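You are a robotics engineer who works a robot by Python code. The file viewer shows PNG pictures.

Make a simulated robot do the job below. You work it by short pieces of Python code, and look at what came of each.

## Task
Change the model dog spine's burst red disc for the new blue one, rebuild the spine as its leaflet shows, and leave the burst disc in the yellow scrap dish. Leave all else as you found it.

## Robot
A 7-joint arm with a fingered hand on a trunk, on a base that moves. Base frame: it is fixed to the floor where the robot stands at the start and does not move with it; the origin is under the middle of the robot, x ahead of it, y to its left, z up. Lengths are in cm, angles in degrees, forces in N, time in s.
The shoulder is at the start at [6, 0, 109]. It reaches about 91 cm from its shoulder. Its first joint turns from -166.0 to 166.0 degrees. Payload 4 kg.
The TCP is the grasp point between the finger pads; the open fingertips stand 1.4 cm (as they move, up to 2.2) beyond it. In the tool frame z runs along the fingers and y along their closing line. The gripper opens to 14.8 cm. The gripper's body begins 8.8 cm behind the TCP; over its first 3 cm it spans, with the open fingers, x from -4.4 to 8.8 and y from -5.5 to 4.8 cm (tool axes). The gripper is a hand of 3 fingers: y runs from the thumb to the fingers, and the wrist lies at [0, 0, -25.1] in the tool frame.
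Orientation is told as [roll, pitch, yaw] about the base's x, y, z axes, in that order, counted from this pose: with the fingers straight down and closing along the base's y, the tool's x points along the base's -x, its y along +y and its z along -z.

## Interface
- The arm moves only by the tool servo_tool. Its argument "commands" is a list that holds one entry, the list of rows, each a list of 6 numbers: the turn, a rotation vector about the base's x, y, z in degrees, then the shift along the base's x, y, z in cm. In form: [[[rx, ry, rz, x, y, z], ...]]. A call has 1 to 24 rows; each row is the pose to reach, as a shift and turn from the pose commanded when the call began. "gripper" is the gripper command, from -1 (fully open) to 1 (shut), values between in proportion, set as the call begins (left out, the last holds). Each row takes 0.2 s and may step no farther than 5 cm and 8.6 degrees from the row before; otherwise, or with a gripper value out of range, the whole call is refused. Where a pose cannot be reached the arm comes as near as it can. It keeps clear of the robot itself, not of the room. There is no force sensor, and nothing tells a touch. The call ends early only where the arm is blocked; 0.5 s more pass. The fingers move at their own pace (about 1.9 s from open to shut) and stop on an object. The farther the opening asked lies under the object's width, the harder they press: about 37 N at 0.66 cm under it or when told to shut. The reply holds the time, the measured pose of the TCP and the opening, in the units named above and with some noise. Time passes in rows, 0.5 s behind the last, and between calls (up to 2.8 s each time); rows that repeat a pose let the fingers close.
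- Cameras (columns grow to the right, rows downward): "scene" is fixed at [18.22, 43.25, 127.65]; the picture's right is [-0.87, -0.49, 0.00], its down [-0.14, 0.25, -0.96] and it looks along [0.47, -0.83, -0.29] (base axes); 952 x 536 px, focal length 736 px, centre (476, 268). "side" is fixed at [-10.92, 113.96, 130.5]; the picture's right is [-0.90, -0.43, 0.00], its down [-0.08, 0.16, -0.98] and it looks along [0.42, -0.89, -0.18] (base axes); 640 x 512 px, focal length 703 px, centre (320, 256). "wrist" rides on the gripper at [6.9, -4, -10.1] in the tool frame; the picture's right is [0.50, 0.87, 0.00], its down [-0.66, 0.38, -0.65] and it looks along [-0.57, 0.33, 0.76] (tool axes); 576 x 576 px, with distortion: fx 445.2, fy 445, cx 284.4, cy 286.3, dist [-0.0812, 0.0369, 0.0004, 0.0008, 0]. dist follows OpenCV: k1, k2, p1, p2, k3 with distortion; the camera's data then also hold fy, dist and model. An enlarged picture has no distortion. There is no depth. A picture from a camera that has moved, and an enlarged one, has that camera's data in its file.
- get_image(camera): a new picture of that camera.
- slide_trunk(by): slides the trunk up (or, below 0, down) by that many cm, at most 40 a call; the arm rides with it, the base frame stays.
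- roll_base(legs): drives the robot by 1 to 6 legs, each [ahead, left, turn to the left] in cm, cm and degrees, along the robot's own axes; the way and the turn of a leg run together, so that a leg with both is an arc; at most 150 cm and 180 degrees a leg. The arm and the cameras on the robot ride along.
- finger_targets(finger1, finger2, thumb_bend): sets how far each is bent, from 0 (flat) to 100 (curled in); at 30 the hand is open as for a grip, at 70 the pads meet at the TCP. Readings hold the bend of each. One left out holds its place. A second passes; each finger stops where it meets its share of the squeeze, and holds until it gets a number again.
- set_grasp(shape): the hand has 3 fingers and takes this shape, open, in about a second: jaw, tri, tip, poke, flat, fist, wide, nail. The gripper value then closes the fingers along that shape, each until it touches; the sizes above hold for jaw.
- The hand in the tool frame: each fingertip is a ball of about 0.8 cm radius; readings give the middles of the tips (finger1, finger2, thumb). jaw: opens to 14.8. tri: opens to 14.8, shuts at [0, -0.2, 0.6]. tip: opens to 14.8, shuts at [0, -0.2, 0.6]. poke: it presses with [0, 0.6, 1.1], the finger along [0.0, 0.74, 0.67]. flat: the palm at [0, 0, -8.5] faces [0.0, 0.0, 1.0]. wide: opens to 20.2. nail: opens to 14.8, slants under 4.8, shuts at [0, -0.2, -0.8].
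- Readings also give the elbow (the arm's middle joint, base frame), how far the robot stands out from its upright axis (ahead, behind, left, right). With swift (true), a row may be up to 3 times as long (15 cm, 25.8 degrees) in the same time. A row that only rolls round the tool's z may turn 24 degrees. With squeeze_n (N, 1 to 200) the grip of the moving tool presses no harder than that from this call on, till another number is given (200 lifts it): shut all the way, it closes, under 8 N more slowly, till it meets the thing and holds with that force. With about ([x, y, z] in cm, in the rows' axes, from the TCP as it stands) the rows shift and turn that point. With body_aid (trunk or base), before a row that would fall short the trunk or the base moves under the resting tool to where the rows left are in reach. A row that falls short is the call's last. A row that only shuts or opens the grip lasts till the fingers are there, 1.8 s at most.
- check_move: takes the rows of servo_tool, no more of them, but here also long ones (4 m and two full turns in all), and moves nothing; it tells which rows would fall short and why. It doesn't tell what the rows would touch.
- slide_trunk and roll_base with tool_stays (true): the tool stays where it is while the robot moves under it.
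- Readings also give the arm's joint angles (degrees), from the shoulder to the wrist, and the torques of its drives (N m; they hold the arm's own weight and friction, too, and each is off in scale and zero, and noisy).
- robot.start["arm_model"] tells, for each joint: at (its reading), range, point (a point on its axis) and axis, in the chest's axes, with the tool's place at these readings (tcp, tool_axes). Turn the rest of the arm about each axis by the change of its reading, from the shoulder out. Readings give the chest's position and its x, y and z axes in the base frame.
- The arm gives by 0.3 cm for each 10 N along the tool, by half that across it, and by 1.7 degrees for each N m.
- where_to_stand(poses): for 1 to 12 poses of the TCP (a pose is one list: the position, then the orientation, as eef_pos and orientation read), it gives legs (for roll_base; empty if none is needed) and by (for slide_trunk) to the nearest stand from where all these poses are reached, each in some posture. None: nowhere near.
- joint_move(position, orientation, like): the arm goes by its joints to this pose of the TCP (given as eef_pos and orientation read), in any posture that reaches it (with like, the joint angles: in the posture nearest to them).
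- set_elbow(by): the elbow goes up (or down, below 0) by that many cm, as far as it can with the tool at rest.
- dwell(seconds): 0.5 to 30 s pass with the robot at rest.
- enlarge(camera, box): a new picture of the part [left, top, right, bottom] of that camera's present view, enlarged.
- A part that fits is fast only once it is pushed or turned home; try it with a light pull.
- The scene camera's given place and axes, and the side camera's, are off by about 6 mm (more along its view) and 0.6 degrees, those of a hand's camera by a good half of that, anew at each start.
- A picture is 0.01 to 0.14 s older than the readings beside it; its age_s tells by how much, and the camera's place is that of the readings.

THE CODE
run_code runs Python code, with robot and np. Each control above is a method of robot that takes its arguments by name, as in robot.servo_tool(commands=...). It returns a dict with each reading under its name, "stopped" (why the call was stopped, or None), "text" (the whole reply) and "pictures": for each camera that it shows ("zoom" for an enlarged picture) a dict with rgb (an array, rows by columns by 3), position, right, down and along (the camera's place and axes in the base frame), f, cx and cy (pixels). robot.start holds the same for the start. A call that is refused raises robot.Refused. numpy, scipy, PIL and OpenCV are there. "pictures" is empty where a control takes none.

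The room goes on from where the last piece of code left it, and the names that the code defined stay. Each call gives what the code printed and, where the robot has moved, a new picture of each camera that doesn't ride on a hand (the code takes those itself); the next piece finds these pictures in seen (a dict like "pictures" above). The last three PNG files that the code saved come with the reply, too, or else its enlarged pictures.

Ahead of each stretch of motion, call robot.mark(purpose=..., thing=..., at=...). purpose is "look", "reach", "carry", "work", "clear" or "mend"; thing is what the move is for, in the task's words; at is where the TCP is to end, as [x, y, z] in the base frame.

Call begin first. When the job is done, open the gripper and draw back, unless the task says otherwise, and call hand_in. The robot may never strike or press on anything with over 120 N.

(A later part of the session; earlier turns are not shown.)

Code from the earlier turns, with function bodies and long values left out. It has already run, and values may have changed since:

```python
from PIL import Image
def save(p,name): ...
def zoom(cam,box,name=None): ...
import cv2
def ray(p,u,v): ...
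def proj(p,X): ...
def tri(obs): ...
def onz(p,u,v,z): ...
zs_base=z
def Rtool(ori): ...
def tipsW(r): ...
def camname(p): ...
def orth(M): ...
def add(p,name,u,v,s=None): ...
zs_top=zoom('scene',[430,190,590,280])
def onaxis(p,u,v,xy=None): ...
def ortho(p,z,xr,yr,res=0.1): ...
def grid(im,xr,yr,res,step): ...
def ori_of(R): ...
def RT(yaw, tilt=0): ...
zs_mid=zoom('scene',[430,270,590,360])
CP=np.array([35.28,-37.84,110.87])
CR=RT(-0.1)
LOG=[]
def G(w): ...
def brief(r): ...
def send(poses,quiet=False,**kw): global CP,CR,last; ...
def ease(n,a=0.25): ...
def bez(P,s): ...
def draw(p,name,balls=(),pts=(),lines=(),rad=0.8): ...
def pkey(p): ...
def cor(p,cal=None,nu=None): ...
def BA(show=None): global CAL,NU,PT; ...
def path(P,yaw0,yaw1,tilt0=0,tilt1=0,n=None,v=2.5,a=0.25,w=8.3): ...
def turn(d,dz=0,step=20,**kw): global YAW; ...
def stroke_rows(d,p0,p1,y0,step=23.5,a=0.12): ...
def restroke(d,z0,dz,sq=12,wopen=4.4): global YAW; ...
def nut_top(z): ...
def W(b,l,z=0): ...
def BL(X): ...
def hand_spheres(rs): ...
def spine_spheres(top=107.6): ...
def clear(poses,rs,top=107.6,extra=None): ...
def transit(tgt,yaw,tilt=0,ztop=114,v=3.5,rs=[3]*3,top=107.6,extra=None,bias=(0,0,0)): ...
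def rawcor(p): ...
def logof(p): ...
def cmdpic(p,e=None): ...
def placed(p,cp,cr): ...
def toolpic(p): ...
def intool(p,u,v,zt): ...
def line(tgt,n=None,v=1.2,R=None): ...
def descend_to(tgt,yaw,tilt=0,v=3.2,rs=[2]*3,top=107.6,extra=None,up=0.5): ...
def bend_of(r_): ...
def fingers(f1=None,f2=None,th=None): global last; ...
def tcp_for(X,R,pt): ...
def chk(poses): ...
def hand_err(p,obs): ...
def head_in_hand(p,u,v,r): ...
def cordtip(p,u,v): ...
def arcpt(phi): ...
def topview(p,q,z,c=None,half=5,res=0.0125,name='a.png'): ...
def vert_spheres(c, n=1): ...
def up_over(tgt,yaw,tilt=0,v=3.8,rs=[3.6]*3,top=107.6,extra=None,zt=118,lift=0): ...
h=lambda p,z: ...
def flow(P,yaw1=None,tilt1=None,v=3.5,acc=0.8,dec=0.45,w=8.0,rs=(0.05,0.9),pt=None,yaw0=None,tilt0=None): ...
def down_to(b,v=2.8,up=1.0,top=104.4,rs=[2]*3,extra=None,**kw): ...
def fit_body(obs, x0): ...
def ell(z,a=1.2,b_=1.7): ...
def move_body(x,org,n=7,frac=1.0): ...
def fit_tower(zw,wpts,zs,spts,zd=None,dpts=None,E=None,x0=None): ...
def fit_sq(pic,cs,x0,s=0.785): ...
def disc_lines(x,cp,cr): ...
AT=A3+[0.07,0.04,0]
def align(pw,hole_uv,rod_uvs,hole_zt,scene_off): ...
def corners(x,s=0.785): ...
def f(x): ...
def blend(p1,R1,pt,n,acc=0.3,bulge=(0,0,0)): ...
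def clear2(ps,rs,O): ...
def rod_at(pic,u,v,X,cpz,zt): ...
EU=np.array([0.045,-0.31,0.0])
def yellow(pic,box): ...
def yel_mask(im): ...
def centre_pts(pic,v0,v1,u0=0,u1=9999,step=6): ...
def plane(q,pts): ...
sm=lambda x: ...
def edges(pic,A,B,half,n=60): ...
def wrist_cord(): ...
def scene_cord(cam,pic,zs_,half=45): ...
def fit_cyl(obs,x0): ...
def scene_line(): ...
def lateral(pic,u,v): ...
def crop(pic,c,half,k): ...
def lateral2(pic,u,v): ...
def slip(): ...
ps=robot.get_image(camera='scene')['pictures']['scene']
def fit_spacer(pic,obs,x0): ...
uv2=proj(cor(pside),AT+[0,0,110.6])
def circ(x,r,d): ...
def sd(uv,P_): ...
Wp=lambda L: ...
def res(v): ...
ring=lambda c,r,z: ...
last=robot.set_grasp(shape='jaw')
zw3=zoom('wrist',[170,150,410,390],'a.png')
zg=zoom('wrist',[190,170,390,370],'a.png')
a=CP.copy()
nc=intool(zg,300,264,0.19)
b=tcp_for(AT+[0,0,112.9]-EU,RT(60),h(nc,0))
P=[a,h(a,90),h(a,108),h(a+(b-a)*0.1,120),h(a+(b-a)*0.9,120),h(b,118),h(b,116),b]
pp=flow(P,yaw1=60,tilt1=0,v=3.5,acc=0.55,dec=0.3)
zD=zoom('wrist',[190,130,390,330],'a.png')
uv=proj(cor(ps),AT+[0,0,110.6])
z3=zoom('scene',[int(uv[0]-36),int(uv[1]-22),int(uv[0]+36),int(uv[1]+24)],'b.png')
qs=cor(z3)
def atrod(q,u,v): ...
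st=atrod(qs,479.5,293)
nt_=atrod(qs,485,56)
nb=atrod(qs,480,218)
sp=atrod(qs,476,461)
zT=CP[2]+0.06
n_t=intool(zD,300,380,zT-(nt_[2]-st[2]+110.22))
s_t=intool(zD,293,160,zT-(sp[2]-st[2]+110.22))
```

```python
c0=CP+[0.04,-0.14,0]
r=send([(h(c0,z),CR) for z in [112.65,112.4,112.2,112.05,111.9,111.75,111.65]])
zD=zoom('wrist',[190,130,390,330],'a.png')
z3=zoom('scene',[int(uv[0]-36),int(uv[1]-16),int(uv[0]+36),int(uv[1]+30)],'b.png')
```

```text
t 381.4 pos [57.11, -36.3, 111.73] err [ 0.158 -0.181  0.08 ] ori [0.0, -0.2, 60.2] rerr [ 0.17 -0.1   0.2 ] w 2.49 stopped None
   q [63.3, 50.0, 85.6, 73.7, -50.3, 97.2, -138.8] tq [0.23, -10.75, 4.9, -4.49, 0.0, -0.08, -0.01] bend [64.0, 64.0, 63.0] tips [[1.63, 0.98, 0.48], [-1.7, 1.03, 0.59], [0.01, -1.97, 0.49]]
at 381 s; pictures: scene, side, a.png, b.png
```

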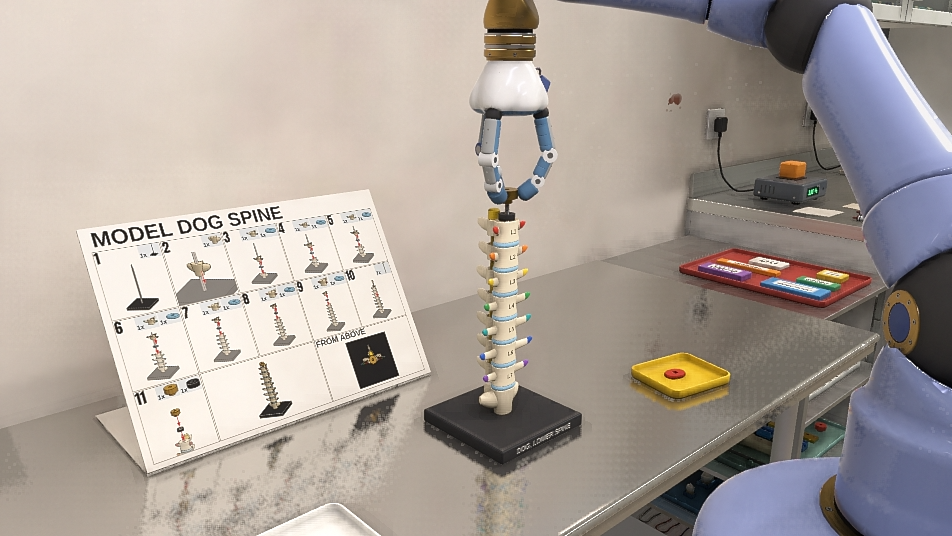

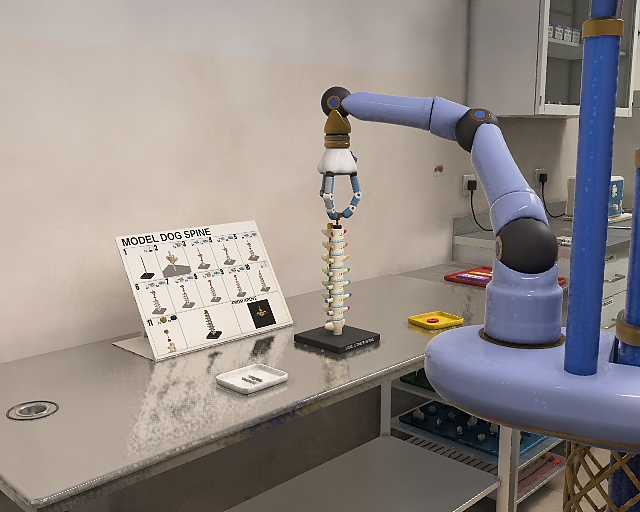

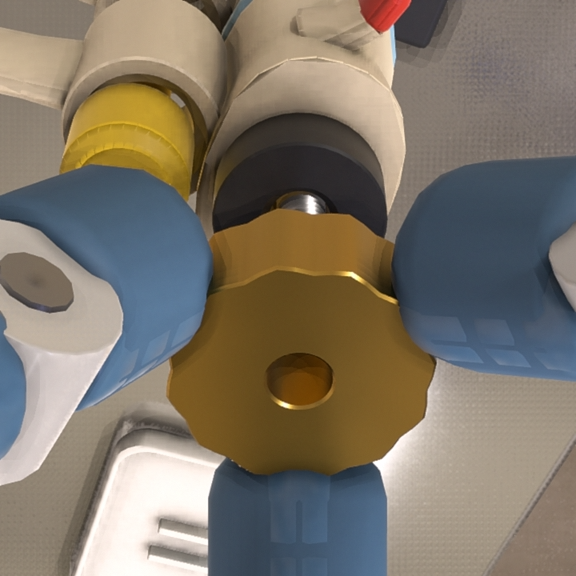

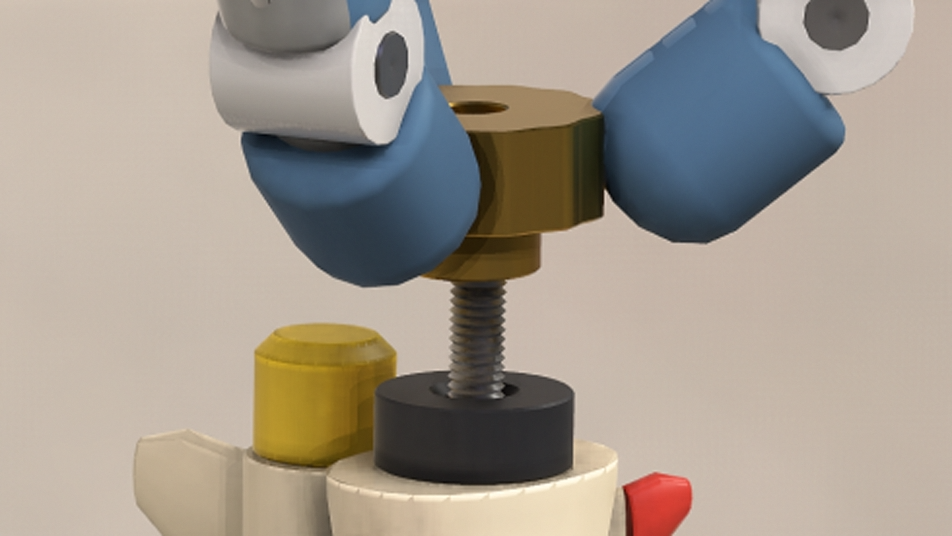

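```python
qs=cor(z3)
print(atrod(qs,478,107),atrod(qs,475,388))
s_t=intool(zD,301,216,CP[2]+0.08-108.43);print(s_t,CR@(n_t-s_t)*[1,1,0])
c0=CP+[-0.04,-0.03,0]
r=send([(h(c0,z),CR) for z in [111.4,111.15,110.95,110.82,110.75,110.72]])
zD=zoom('wrist',[190,130,390,330],'a.png')
BOX=[int(uv[0]-36),int(uv[1]-10),int(uv[0]+36),int(uv[1]+36)]
z3=zoom('scene',BOX,'b.png')
chk([(CP,RT(y)) for y in np.linspace(60,-250,16)[1:]])
```

```text
[ 56.935 -36.401 111.443] [ 56.907 -36.415 108.466]
[0.216 0.002 3.3  ] [0.048 0.105 0.   ]
t 382.7 pos [56.97, -36.22, 110.78] err [ 0.058 -0.071  0.06 ] ori [0.0, -0.2, 60.2] rerr [ 0.17 -0.1   0.2 ] w 2.53 stopped None
   q [64.0, 51.2, 86.6, 75.2, -51.5, 96.5, -137.9] tq [0.04, -10.07, 4.62, -4.25, 0.1, 0.31, -0.08] bend [64.0, 64.0, 63.0] tips [[1.63, 0.98, 0.48], [-1.7, 1.03, 0.59], [0.01, -1.97, 0.49]]
would fall short: row 9, 10, 11, 12, 13, 14, 15 (row 9: joint 6, 7 at its end (1 is at the shoulder); short by 0.3 cm and 129.0 degrees; another posture of the arm reaches the last pose; with body_aid the robot looks for a place from which the rows are in reach)
fingertips at the last pose, as now bent (base frame): [[56.6, -38.2, 110.2], [55.4, -35.0, 110.1], [58.7, -35.6, 110.2]]
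at 383 s; pictures: scene, side, a.png, b.png
```

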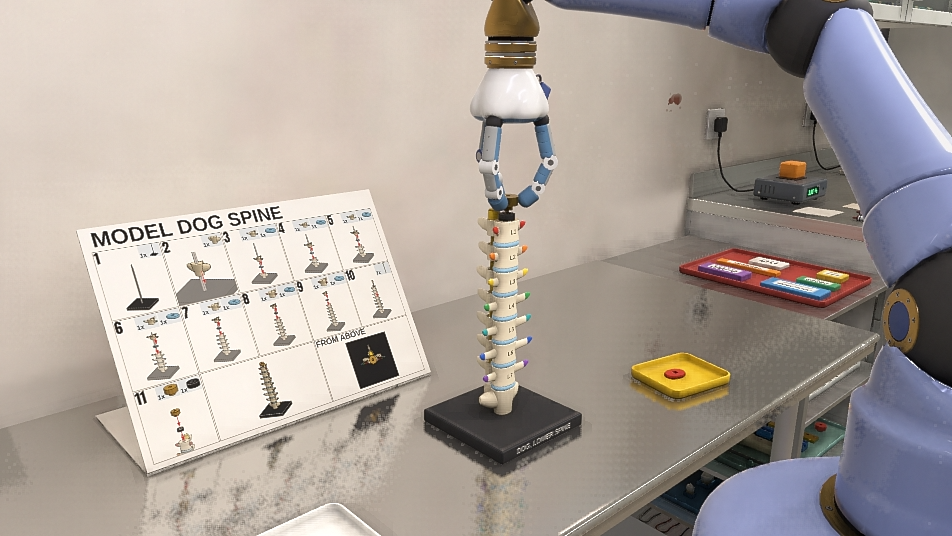

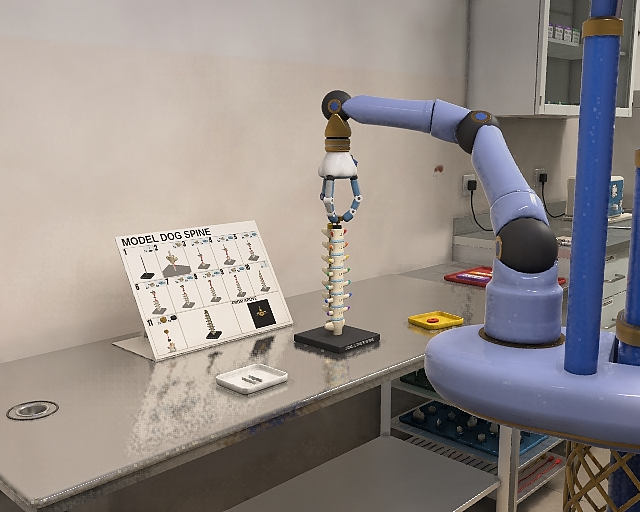

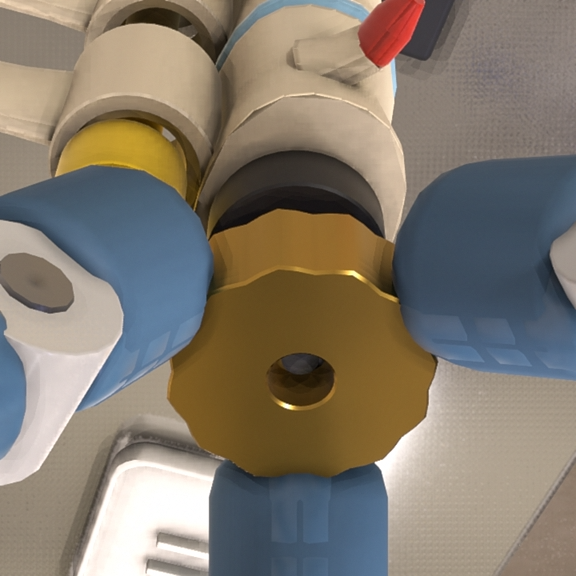

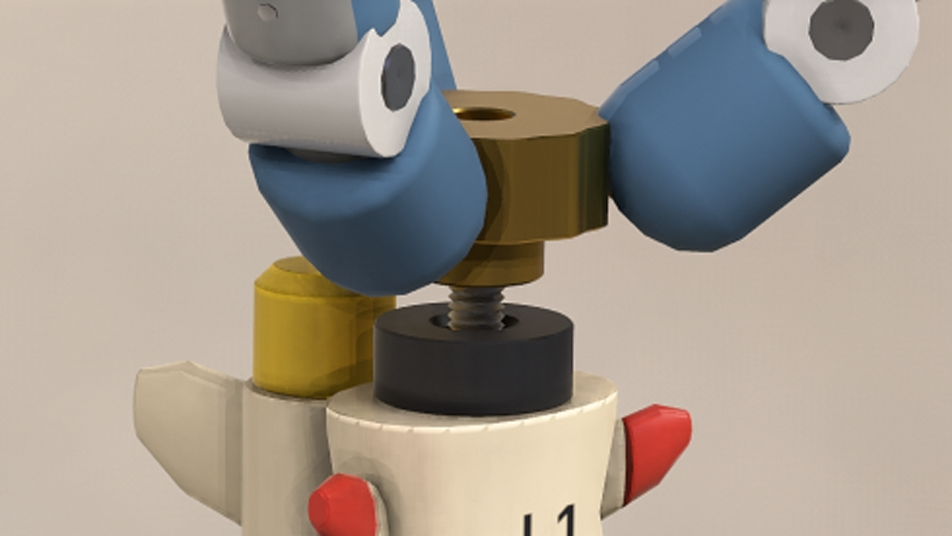

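```python
qs=cor(z3);print(atrod(qs,483,113))
tx=robot.check_move(commands=[[[0,0,float(d),0,0,0] for d in np.linspace(0,-305,16)[1:]]])['text'];print(tx)
if 'every row' in tx:
    NC=np.array([0.08,0.0,0]);C=CP+CR@NC
    rows=stroke_rows(-305,C,C+[0,-0.05,-0.09],60,step=20)
    rows=[(p_-R@NC,R) for p_,R in rows]
    robot.mark(purpose='work',thing='brass nut',at=[float(x) for x in rows[-1][0]])
    r=send(rows);YAW=-245
    zD=zoom('wrist',[190,130,390,330],'a.png')
    z3=zoom('scene',BOX,'b.png')
```

```text
[ 56.873 -36.431 110.645]
every row is in reach
fingertips at the last pose, as now bent (base frame): [[56.8, -38.2, 110.2], [55.3, -35.2, 110.1], [58.7, -35.5, 110.2]]
t 386.7 pos [56.94, -36.27, 110.79] err [ 0.102 -0.074  0.16 ] ori [-0.1, 0.0, 114.8] rerr [ 0.04 -0.09 -0.2 ] w 2.44 stopped None
   q [38.1, 26.3, 24.9, 75.6, -10.8, 80.3, 141.5] tq [1.55, -10.44, 0.17, -6.56, -0.44, 0.88, -0.02] bend [64.0, 65.0, 63.0] tips [[1.68, 0.89, 0.5], [-1.61, 0.89, 0.45], [0.01, -1.97, 0.49]]
at 387 s; pictures: scene, side, a.png, b.png
```

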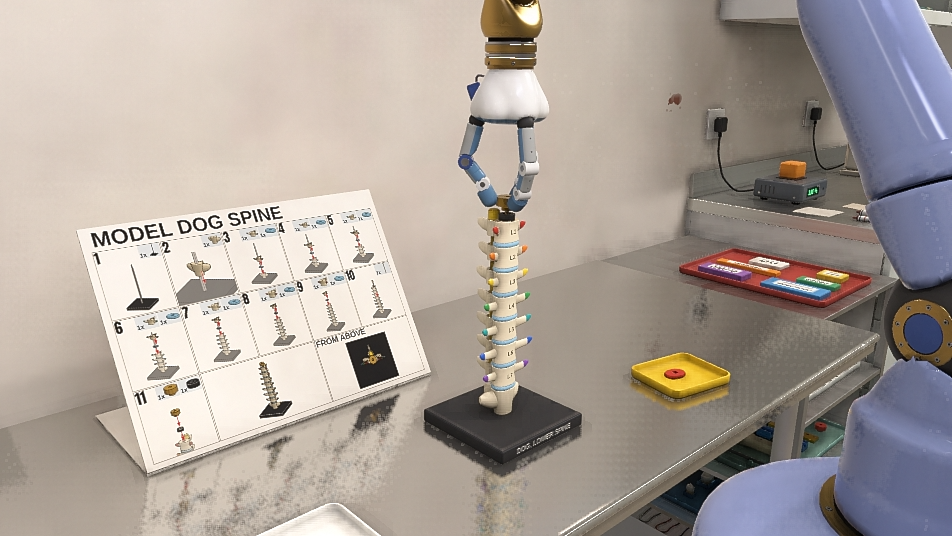

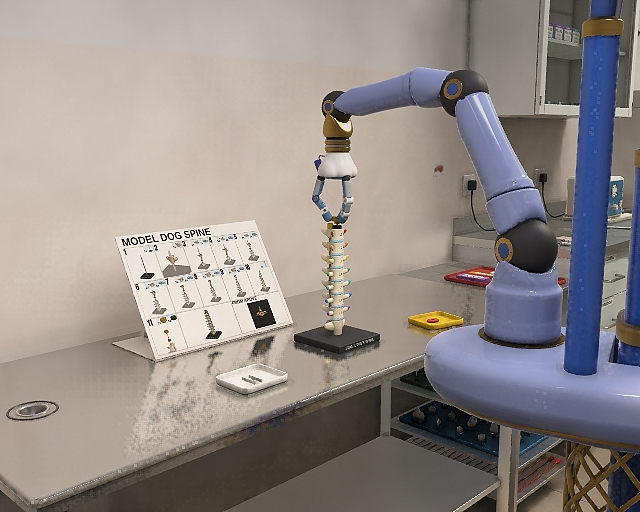

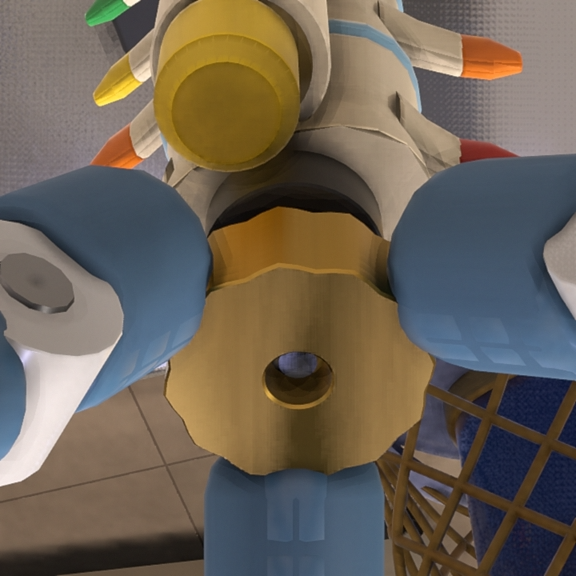

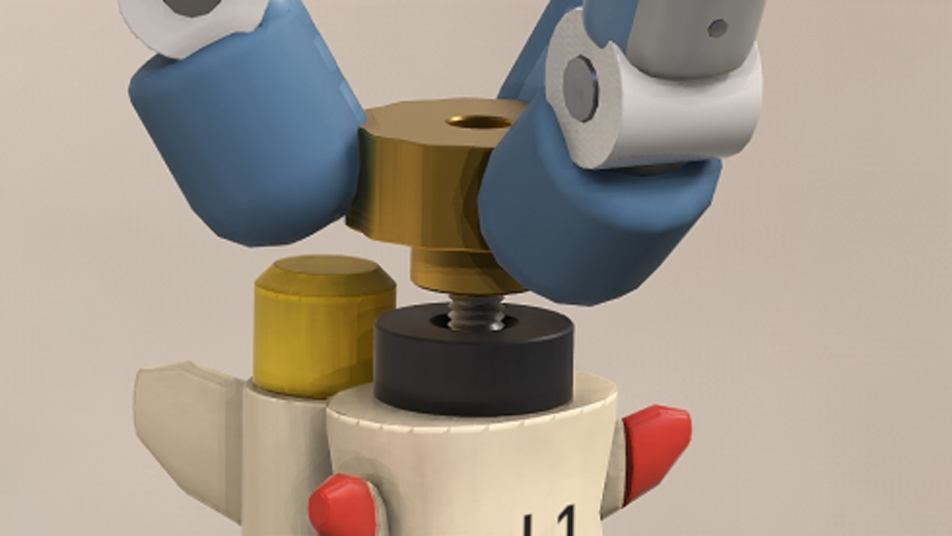

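```python
print([(round(r_['time_s']),r_['joint torques'][6],round(r_['orientation'][2])) for c,R,r_ in LOG[:26]])
def cxy(y): 
    s=np.clip((85-y)/350,0,1);return AT-np.array([0.04,-0.17,0])*(1-s)-np.array([0.0,-0.29,0])*s
def srows(y0,y1,z0,z1,step):
    n=2
    while np.abs(np.diff(np.r_[0,ease(n,0.12)])*(y1-y0)).max()>step: n+=1
    return [(h(cxy(y0+(y1-y0)*s),z0+(z1-z0)*s),RT(y0+(y1-y0)*s)) for s in ease(n,0.12)]
def stroke(ya,yb,z0,sq=12):
    global YAW
    r=send([(h(cxy(YAW),CP[2]+0.05),CR)]+srows(YAW,ya,z0,z0,23.5),gripper=G(4.2),quiet=True);YAW=ya
    if r['stopped']: return r
    r=send([(CP.copy(),CR)],gripper=1,squeeze_n=sq)
    r=send(srows(ya,yb,z0,z0+(yb-ya)/3600,20));YAW=yb
    return r
robot.mark(purpose='work',thing='brass nut',at=[float(x) for x in h(cxy(-265),110.72)])
r=stroke(85,-265,110.8)
z3=zoom('scene',BOX,'a.png')
```

```text
[(7, -0.09, -175), (11, 0.01, 65), (12, -0.02, 65), (14, -0.04, 155), (18, -0.11, 55), (19, 0.0, 55), (24, -0.09, 70), (25, -0.05, 70), (30, 0.02, 55), (34, -0.07, 70), (36, -0.07, 70), (40, 0.01, 55), (46, -0.06, 70), (48, -0.05, 70), (52, -0.09, 56), (57, -0.03, 70), (59, -0.01, 70), (63, -0.02, 55), (64, -0.06, 55), (69, -0.09, -30), (70, 0.03, -30), (72, -0.03, -30), (76, 0.03, -69), (79, -0.03, -109), (80, 0.01, -109), (82, -0.06, -109)]
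t 392.8 pos [56.94, -36.39, 110.68] err [ 0.083 -0.14  -0.12 ] ori [0.0, 0.0, 85.2] rerr [0.  0.  0.2] w 2.47 stopped None
   q [64.4, 54.0, 90.3, 75.5, -54.9, 98.7, -161.2] tq [0.21, -10.72, 5.13, -3.97, -0.13, -0.11, 0.01] bend [64.0, 64.0, 63.0] tips [[1.63, 0.92, 0.54], [-1.73, 1.0, 0.65], [0.03, -1.97, 0.58]]
t 397.3 pos [56.95, -36.21, 110.64] err [ 0.053 -0.08  -0.063] ori [0.0, 0.0, 94.6] rerr [ 0.   0.  -0.4] w 2.48 stopped None
   q [36.1, 26.1, 22.1, 75.6, -9.7, 80.1, 160.9] tq [-1.15, -11.36, 2.13, -8.02, 0.52, -0.02, -0.03] bend [64.0, 64.0, 63.0] tips [[1.57, 0.93, 0.56], [-1.65, 0.94, 0.49], [0.03, -1.91, 0.53]]
at 397 s; pictures: scene, side, a.png
```

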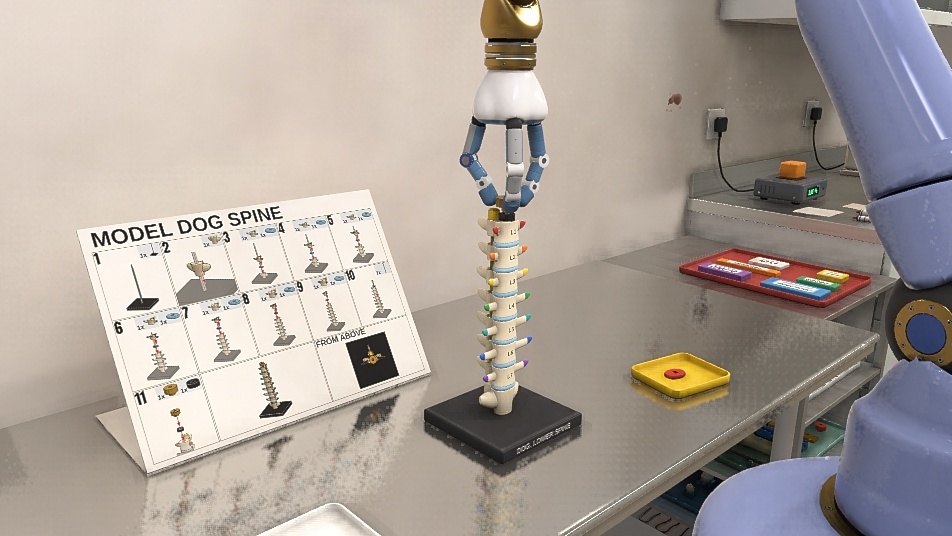

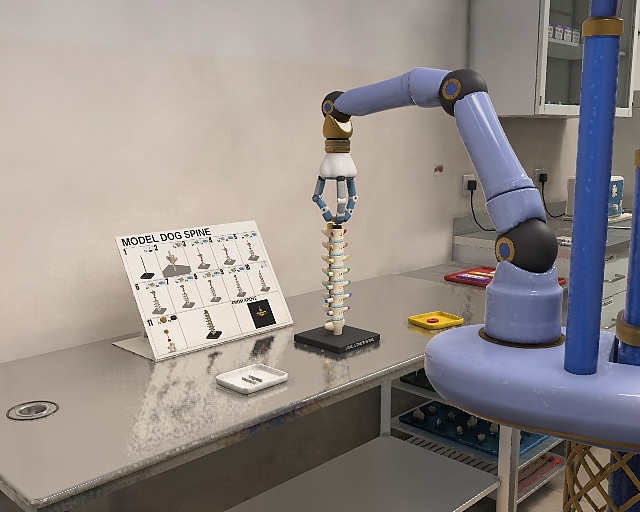

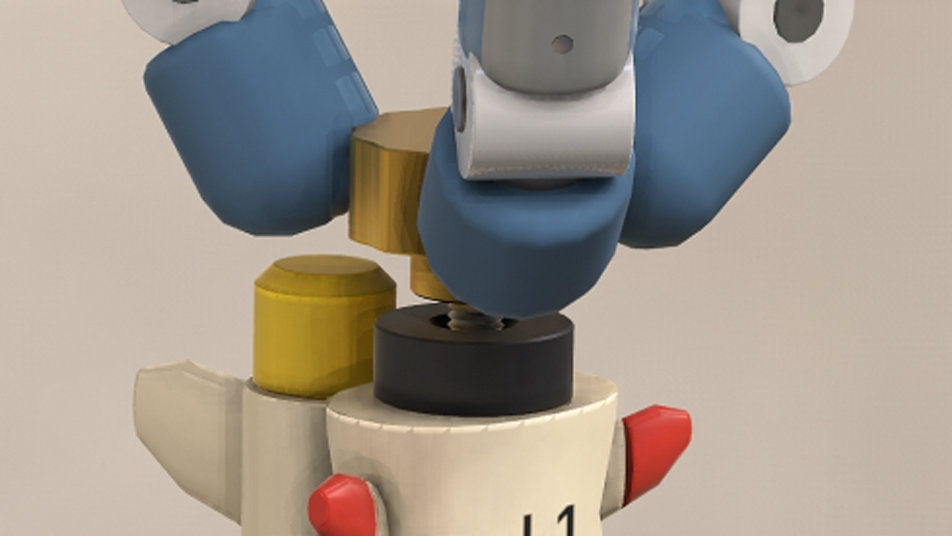

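```python
def cxy(y): 
    s=np.clip((85-y)/350,0,1);return AT-np.array([0.04,-0.17,0])*(1-s)-np.array([0.02,-0.245,0])*s
robot.mark(purpose='work',thing='brass nut',at=[float(x) for x in h(cxy(-265),110.66)])
r=stroke(85,-265,110.76)
z3=zoom('scene',BOX,'a.png')
z4=zoom('side',[int(uv2[0]-20),int(uv2[1]-10),int(uv2[0]+20),int(uv2[1]+22)],'b.png')
```

```text
t 403.7 pos [56.93, -36.34, 110.61] err [ 0.073 -0.09  -0.15 ] ori [0.0, -0.2, 85.0] rerr [ 0.2  -0.02 -0.  ] w 2.55 stopped None
   q [64.3, 53.5, 89.7, 75.4, -54.3, 98.4, -161.3] tq [-0.1, -11.22, 5.6, -4.73, -0.06, -0.33, -0.05] bend [65.0, 64.0, 63.0] tips [[1.61, 0.85, 0.53], [-1.65, 0.97, 0.68], [0.01, -2.05, 0.49]]
t 408.1 pos [56.81, -36.41, 110.56] err [-0.067 -0.235 -0.103] ori [0.0, 0.1, 94.9] rerr [-0.1  -0.01 -0.1 ] w 2.55 stopped None
   q [35.5, 25.9, 21.1, 75.8, -9.2, 79.8, 160.2] tq [0.06, -11.66, 1.11, -8.29, 0.0, -0.46, -0.06] bend [65.0, 64.0, 63.0] tips [[1.61, 0.85, 0.53], [-1.72, 0.88, 0.57], [0.01, -2.05, 0.49]]
at 408 s; pictures: scene, side, a.png, b.png
```

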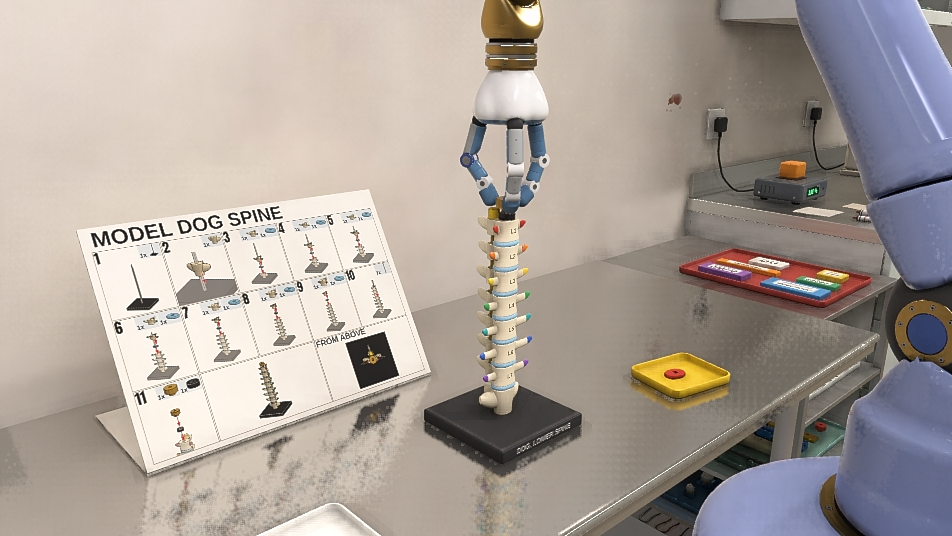

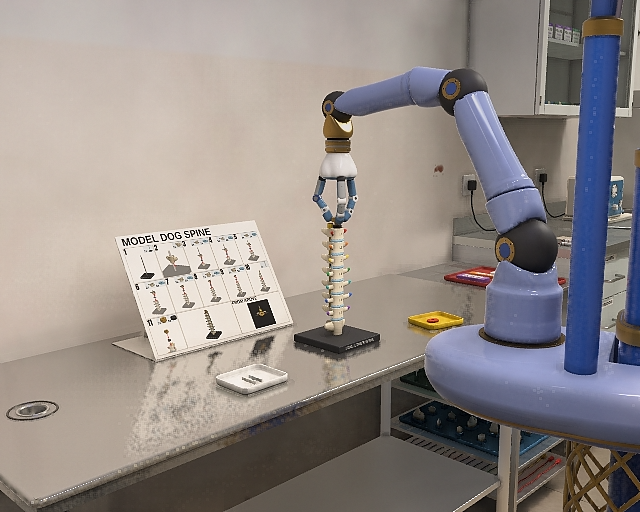

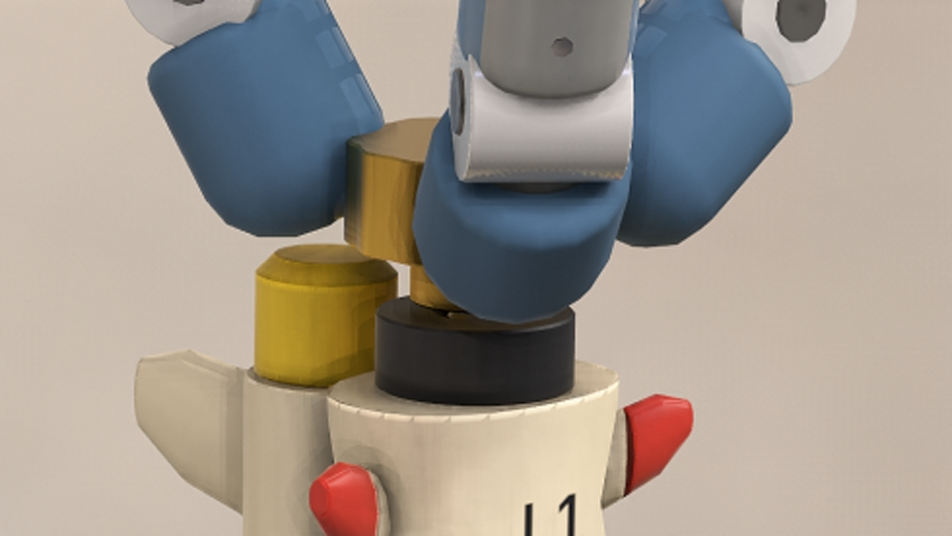

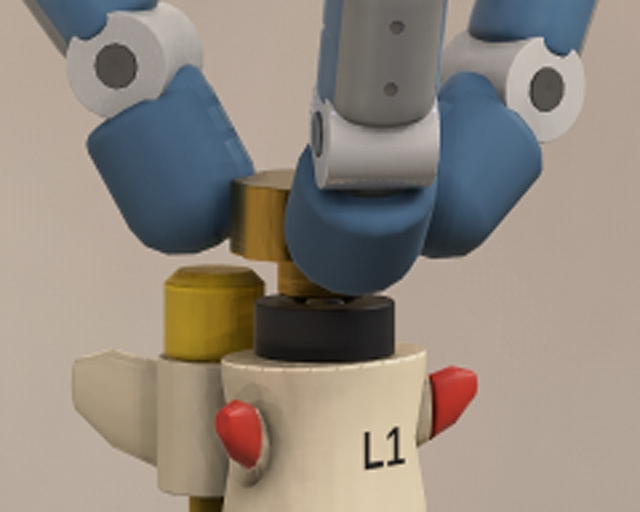

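```python
robot.mark(purpose='work',thing='brass nut',at=[float(x) for x in h(cxy(-265),110.44)])
r=send([(h(CP,110.54),CR),(h(CP,110.46),CR)])
z3=zoom('scene',BOX,'a.png')
def stroke(ya,yb,z0,dz,sq=12):
    global YAW
    zb=CP[2]+0.04
    r=send([(h(cxy(YAW),zb),CR)]+srows(YAW,ya,zb+0.06,z0,23.5),gripper=G(4.2),quiet=True);YAW=ya
    if r['stopped']: return r
    r=send([(CP.copy(),CR)],gripper=1,squeeze_n=sq)
    r=send(srows(ya,yb,z0,z0+dz,20));YAW=yb
    return r
```

```text
t 408.6 pos [56.84, -36.4, 110.51] err [-0.037 -0.225  0.05 ] ori [-0.1, 0.1, 95.2] rerr [-0.09 -0.11  0.2 ] w 2.55 stopped None
   q [35.5, 26.0, 21.0, 75.9, -9.3, 79.7, 160.1] tq [-0.85, -10.15, 1.52, -7.7, 0.29, -0.64, -0.01] bend [65.0, 64.0, 63.0] tips [[1.61, 0.85, 0.53], [-1.72, 0.88, 0.57], [-0.04, -1.96, 0.48]]
at 409 s; pictures: scene, side, a.png
```

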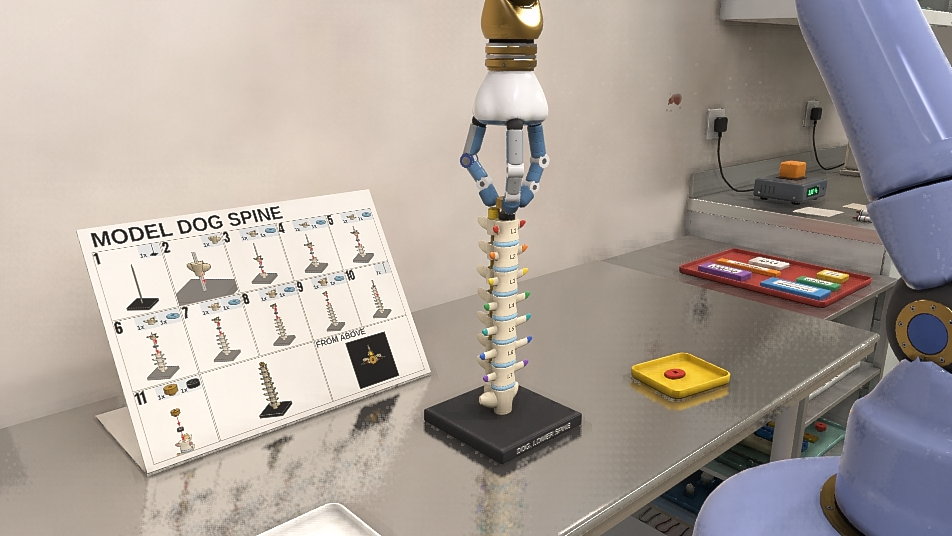

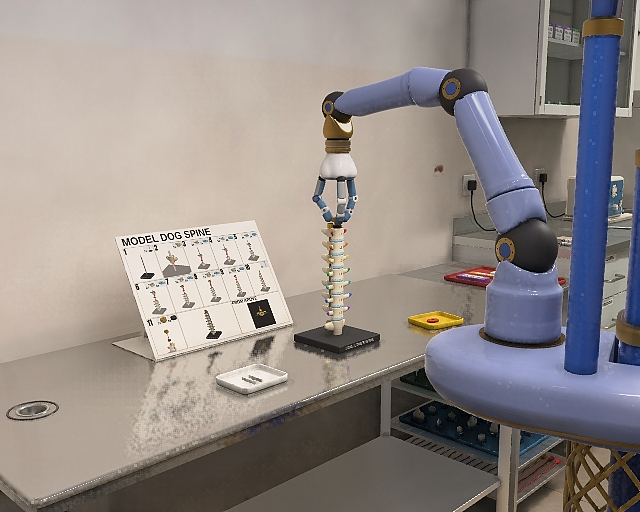

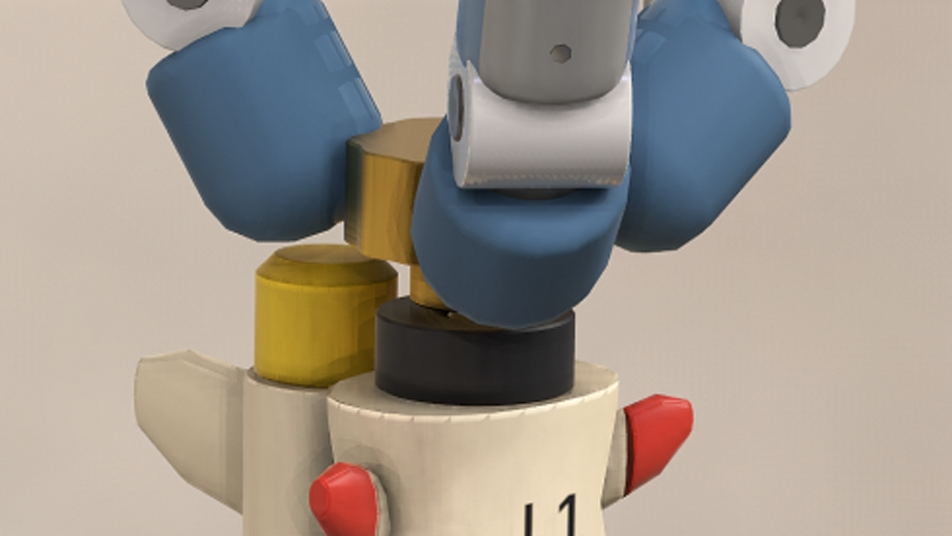

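```python
za=zoom('scene',[440,205,580,295],'a.png')
zb_=zoom('scene',[440,275,580,365],'b.png')
zc_=zoom('scene',[420,345,600,465],'c.png')
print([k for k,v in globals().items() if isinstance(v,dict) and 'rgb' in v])
```

```text
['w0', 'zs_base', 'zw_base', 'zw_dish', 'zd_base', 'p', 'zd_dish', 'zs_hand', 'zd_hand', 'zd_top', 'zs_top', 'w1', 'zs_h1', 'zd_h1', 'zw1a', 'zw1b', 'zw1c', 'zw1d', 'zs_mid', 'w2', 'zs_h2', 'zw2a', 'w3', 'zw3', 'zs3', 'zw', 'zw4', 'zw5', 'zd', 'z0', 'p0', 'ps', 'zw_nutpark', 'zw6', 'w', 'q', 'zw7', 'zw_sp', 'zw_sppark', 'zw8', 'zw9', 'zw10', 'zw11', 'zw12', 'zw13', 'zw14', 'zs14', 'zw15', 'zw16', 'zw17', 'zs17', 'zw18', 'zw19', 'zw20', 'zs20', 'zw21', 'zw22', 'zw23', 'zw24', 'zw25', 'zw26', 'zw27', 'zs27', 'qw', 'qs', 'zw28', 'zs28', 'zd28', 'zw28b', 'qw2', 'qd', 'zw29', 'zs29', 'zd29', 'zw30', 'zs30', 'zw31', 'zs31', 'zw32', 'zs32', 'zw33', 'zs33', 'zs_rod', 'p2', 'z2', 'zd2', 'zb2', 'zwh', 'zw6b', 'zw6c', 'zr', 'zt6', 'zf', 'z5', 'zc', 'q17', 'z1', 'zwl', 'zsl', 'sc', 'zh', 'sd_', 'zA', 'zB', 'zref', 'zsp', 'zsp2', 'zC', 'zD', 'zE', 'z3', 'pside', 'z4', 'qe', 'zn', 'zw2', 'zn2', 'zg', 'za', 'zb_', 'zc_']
at 409 s; pictures: a.png, b.png, c.png
```

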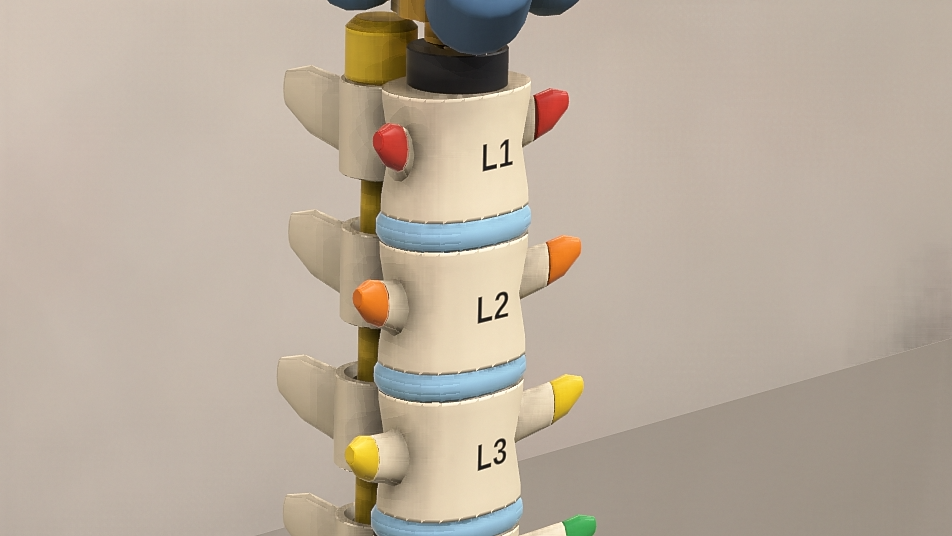

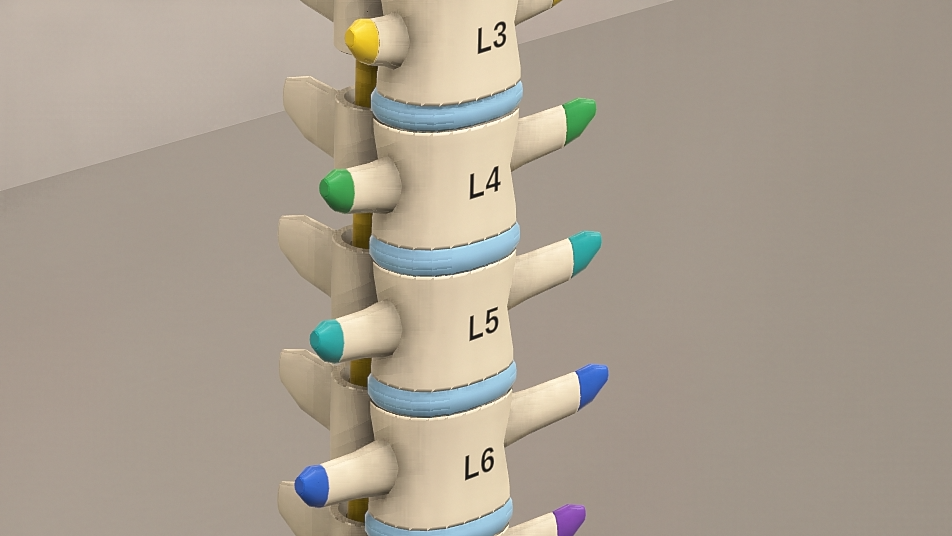

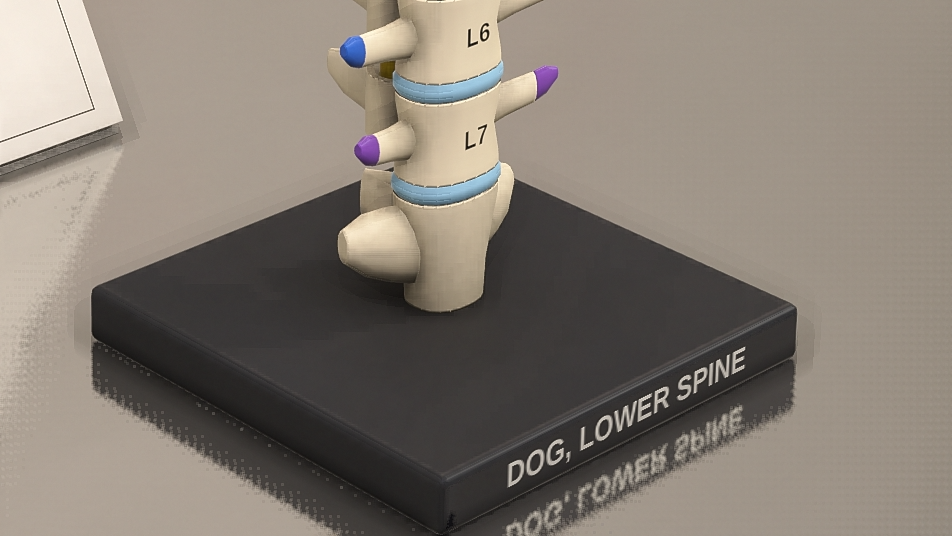

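```python
def warp_to(src,dst):
    K=lambda p:np.array([[p['f'],0,p['cx']],[0,p['f'],p['cy']],[0,0,1]])
    M=lambda p:np.stack([p['right'],p['down'],p['along']],1).astype(float)
    a,b=cor(src),cor(dst)
    H=K(b)@M(b).T@M(a)@np.linalg.inv(K(a))
    return cv2.warpPerspective(src['rgb'],H,dst['rgb'].shape[1::-1],flags=cv2.INTER_CUBIC)
w_=warp_to(zs_top,z3)
Image.fromarray(w_).save('a.png')
Image.fromarray(np.hstack([warp_to(zs_top,za)[:,250:650],warp_to(zs_mid,za)[:,250:650],za['rgb'][:,250:650]])).save('b.png')
```

```text
at 409 s; pictures: a.png, b.png
```

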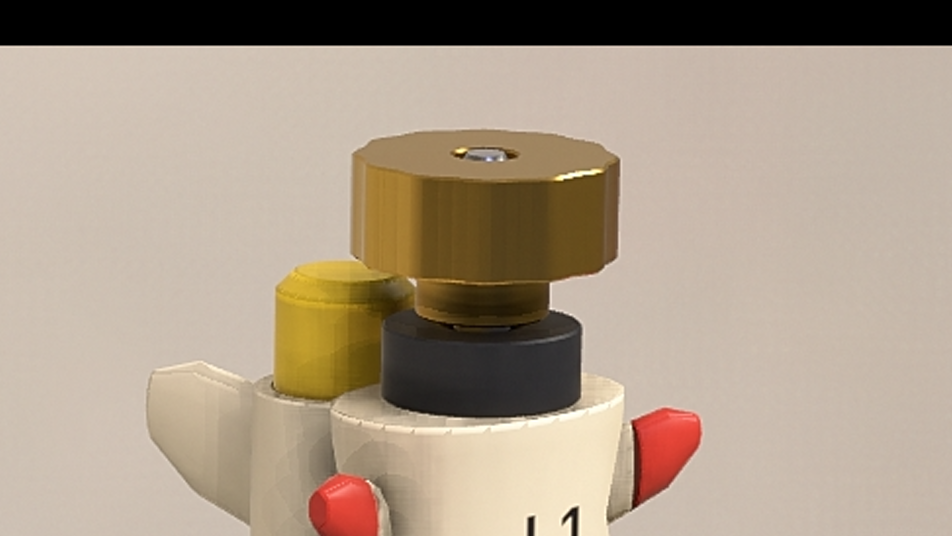

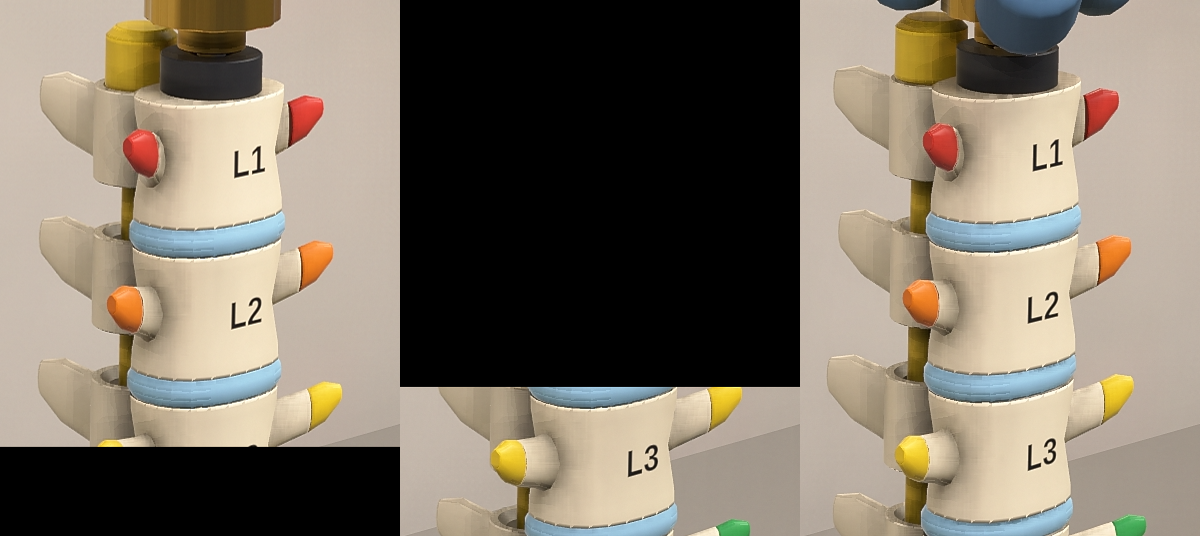

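```python
pn=robot.get_image(camera='scene')['pictures']['scene']
def shift(A,B,box):
    x0,y0,x1,y1=box
    a=cv2.cvtColor(A[y0:y1,x0:x1],cv2.COLOR_RGB2GRAY).astype(np.float32);b=cv2.cvtColor(B[y0:y1,x0:x1],cv2.COLOR_RGB2GRAY).astype(np.float32)
    M=np.eye(2,3,dtype=np.float32)
    try:
        cc,M=cv2.findTransformECC(a,b,M,cv2.MOTION_TRANSLATION,(3,200,1e-6),None,3);return M[:,2].round(2),round(cc,3)
    except Exception as e: return None
wm=warp_to(zs_mid,zb_);wb=warp_to(zs_base,zc_)
Image.fromarray(np.hstack([wm[:,250:650],zb_['rgb'][:,250:650]])).save('a.png')
Image.fromarray(np.vstack([wb,zc_['rgb']])).save('b.png')
for n,bx in [('L4',(440,150,520,215)),('L5',(440,295,520,355)),('L6',(440,435,510,495))]: print(n,shift(wm,zb_['rgb'],bx))
for n,bx in [('L7',(450,115,500,160)),('sac',(330,200,430,300)),('text',(500,340,760,490)),('left',(80,275,130,340)),('right',(760,290,810,350))]: print(n,shift(wb,zc_['rgb'],bx))
```

```text
L4 (array([-4.55, -5.03], dtype=float32), 0.994)
L5 (array([-1.97, -5.06], dtype=float32), 0.966)
L6 (array([-2.82, -4.31], dtype=float32), 0.975)
L7 (array([-2.04, -2.8 ], dtype=float32), 0.987)
sac (array([-1.74, -2.01], dtype=float32), 0.998)
text (array([-2.11, -2.79], dtype=float32), 0.986)
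left (array([-1.9 , -1.71], dtype=float32), 0.999)
right (array([-2.82, -2.69], dtype=float32), 0.995)
at 409 s; pictures: a.png, b.png
```

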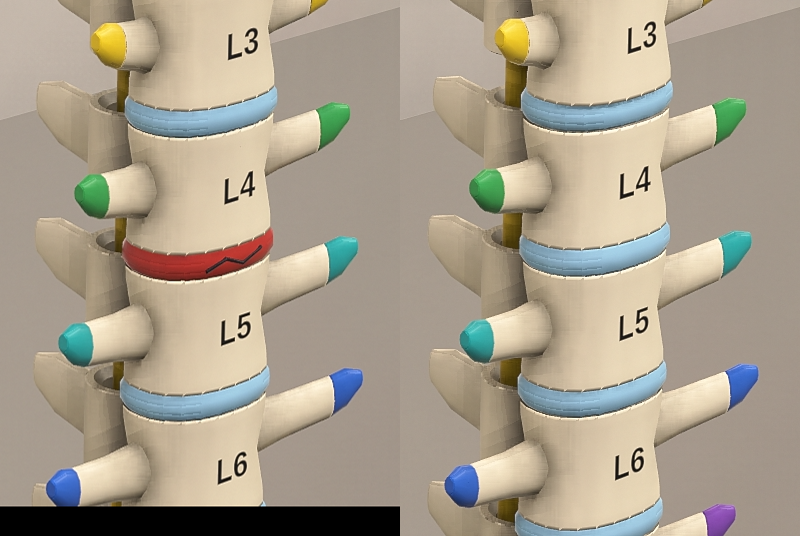

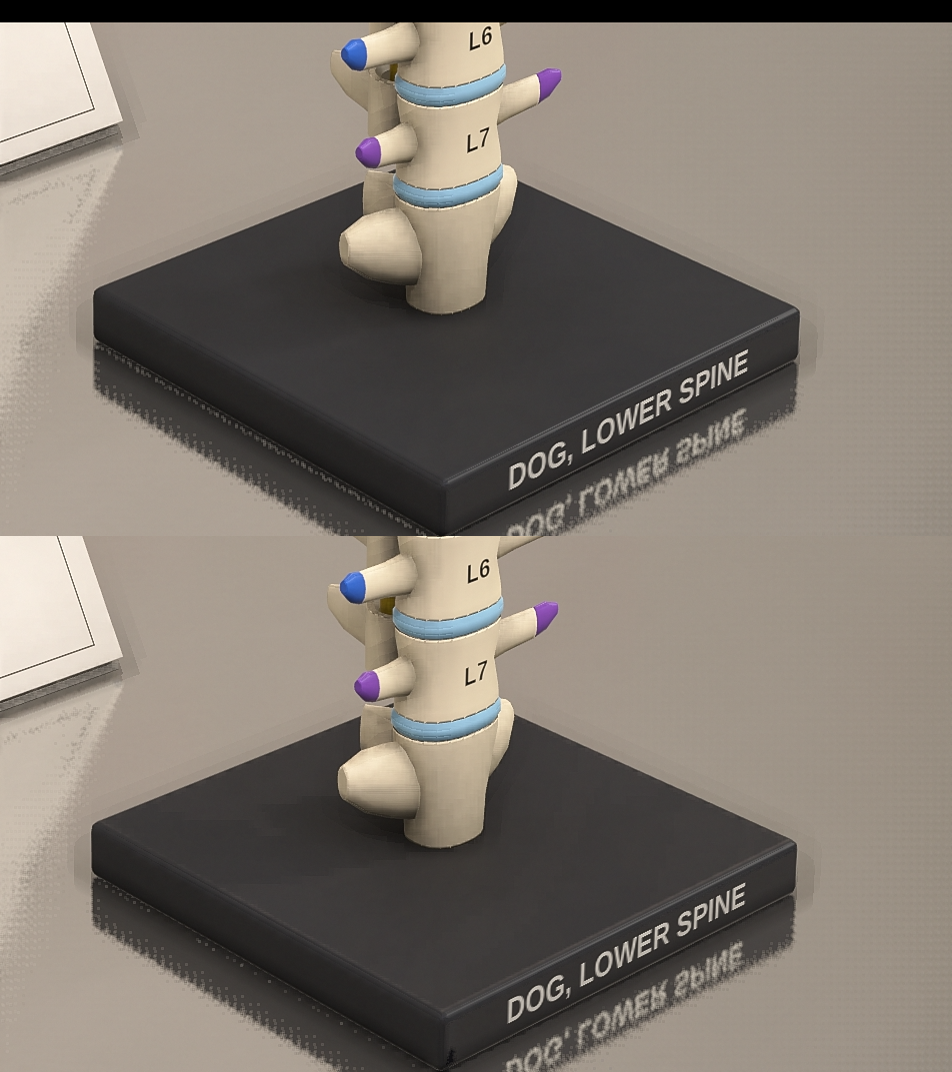

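```python
up=lambda im:cv2.resize(im[200:480,400:760],None,fx=4,fy=4,interpolation=cv2.INTER_CUBIC)
A,B=up(ps['rgb']),up(pn['rgb'])
bx=lambda x0,y0,x1,y1:tuple(int(4*k) for k in (x0-400,y0-200,x1-400,y1-200))
for n,b_ in [('text',(515,418,575,456)),('right corner',(565,405,588,430)),('front corner',(495,440,515,465)),('refl',(515,445,570,475)),('sacrum',(492,385,520,416)),('L7',(500,365,532,390)),('L5',(503,318,535,342)),('L3',(503,272,532,295)),('dish',(625,345,735,402))]:
    s_=shift(A,B,bx(*b_));print(n,None if s_ is None else ((s_[0]/4).round(2),s_[1]))
print(last['joint torques'])
```

```text
text (array([0., 0.], dtype=float32), 0.998)
right corner (array([ 0.01, -0.  ], dtype=float32), 1.0)
front corner (array([-0.01,  0.01], dtype=float32), 0.996)
refl (array([-0., -0.], dtype=float32), 0.999)
sacrum (array([-0.06, -0.04], dtype=float32), 0.983)
L7 (array([-0.05, -0.06], dtype=float32), 0.913)
L5 (array([-0.05, -0.29], dtype=float32), 0.917)
L3 (array([ 0.01, -0.48], dtype=float32), 0.895)
dish (array([-0.03,  0.01], dtype=float32), 0.995)
[-0.85, -10.15, 1.52, -7.7, 0.29, -0.64, -0.01]
at 409 s; pictures: none, as the robot has not moved
```

```python
zD=zoom('wrist',[245,215,345,315],'a.png')
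ims=[]
for k in ['zw1a','zw1b','zw2a','zw3','zs_hand','zs_h1','zs_h2','zs3']:
    im=globals()[k]['rgb'];ims.append(cv2.putText(cv2.resize(im,(300,300)),k,(5,20),0,0.7,(255,0,0),2))
Image.fromarray(np.vstack([np.hstack(ims[:4]),np.hstack(ims[4:])])).save('b.png')
```

```text
at 409 s; pictures: a.png, b.png
```

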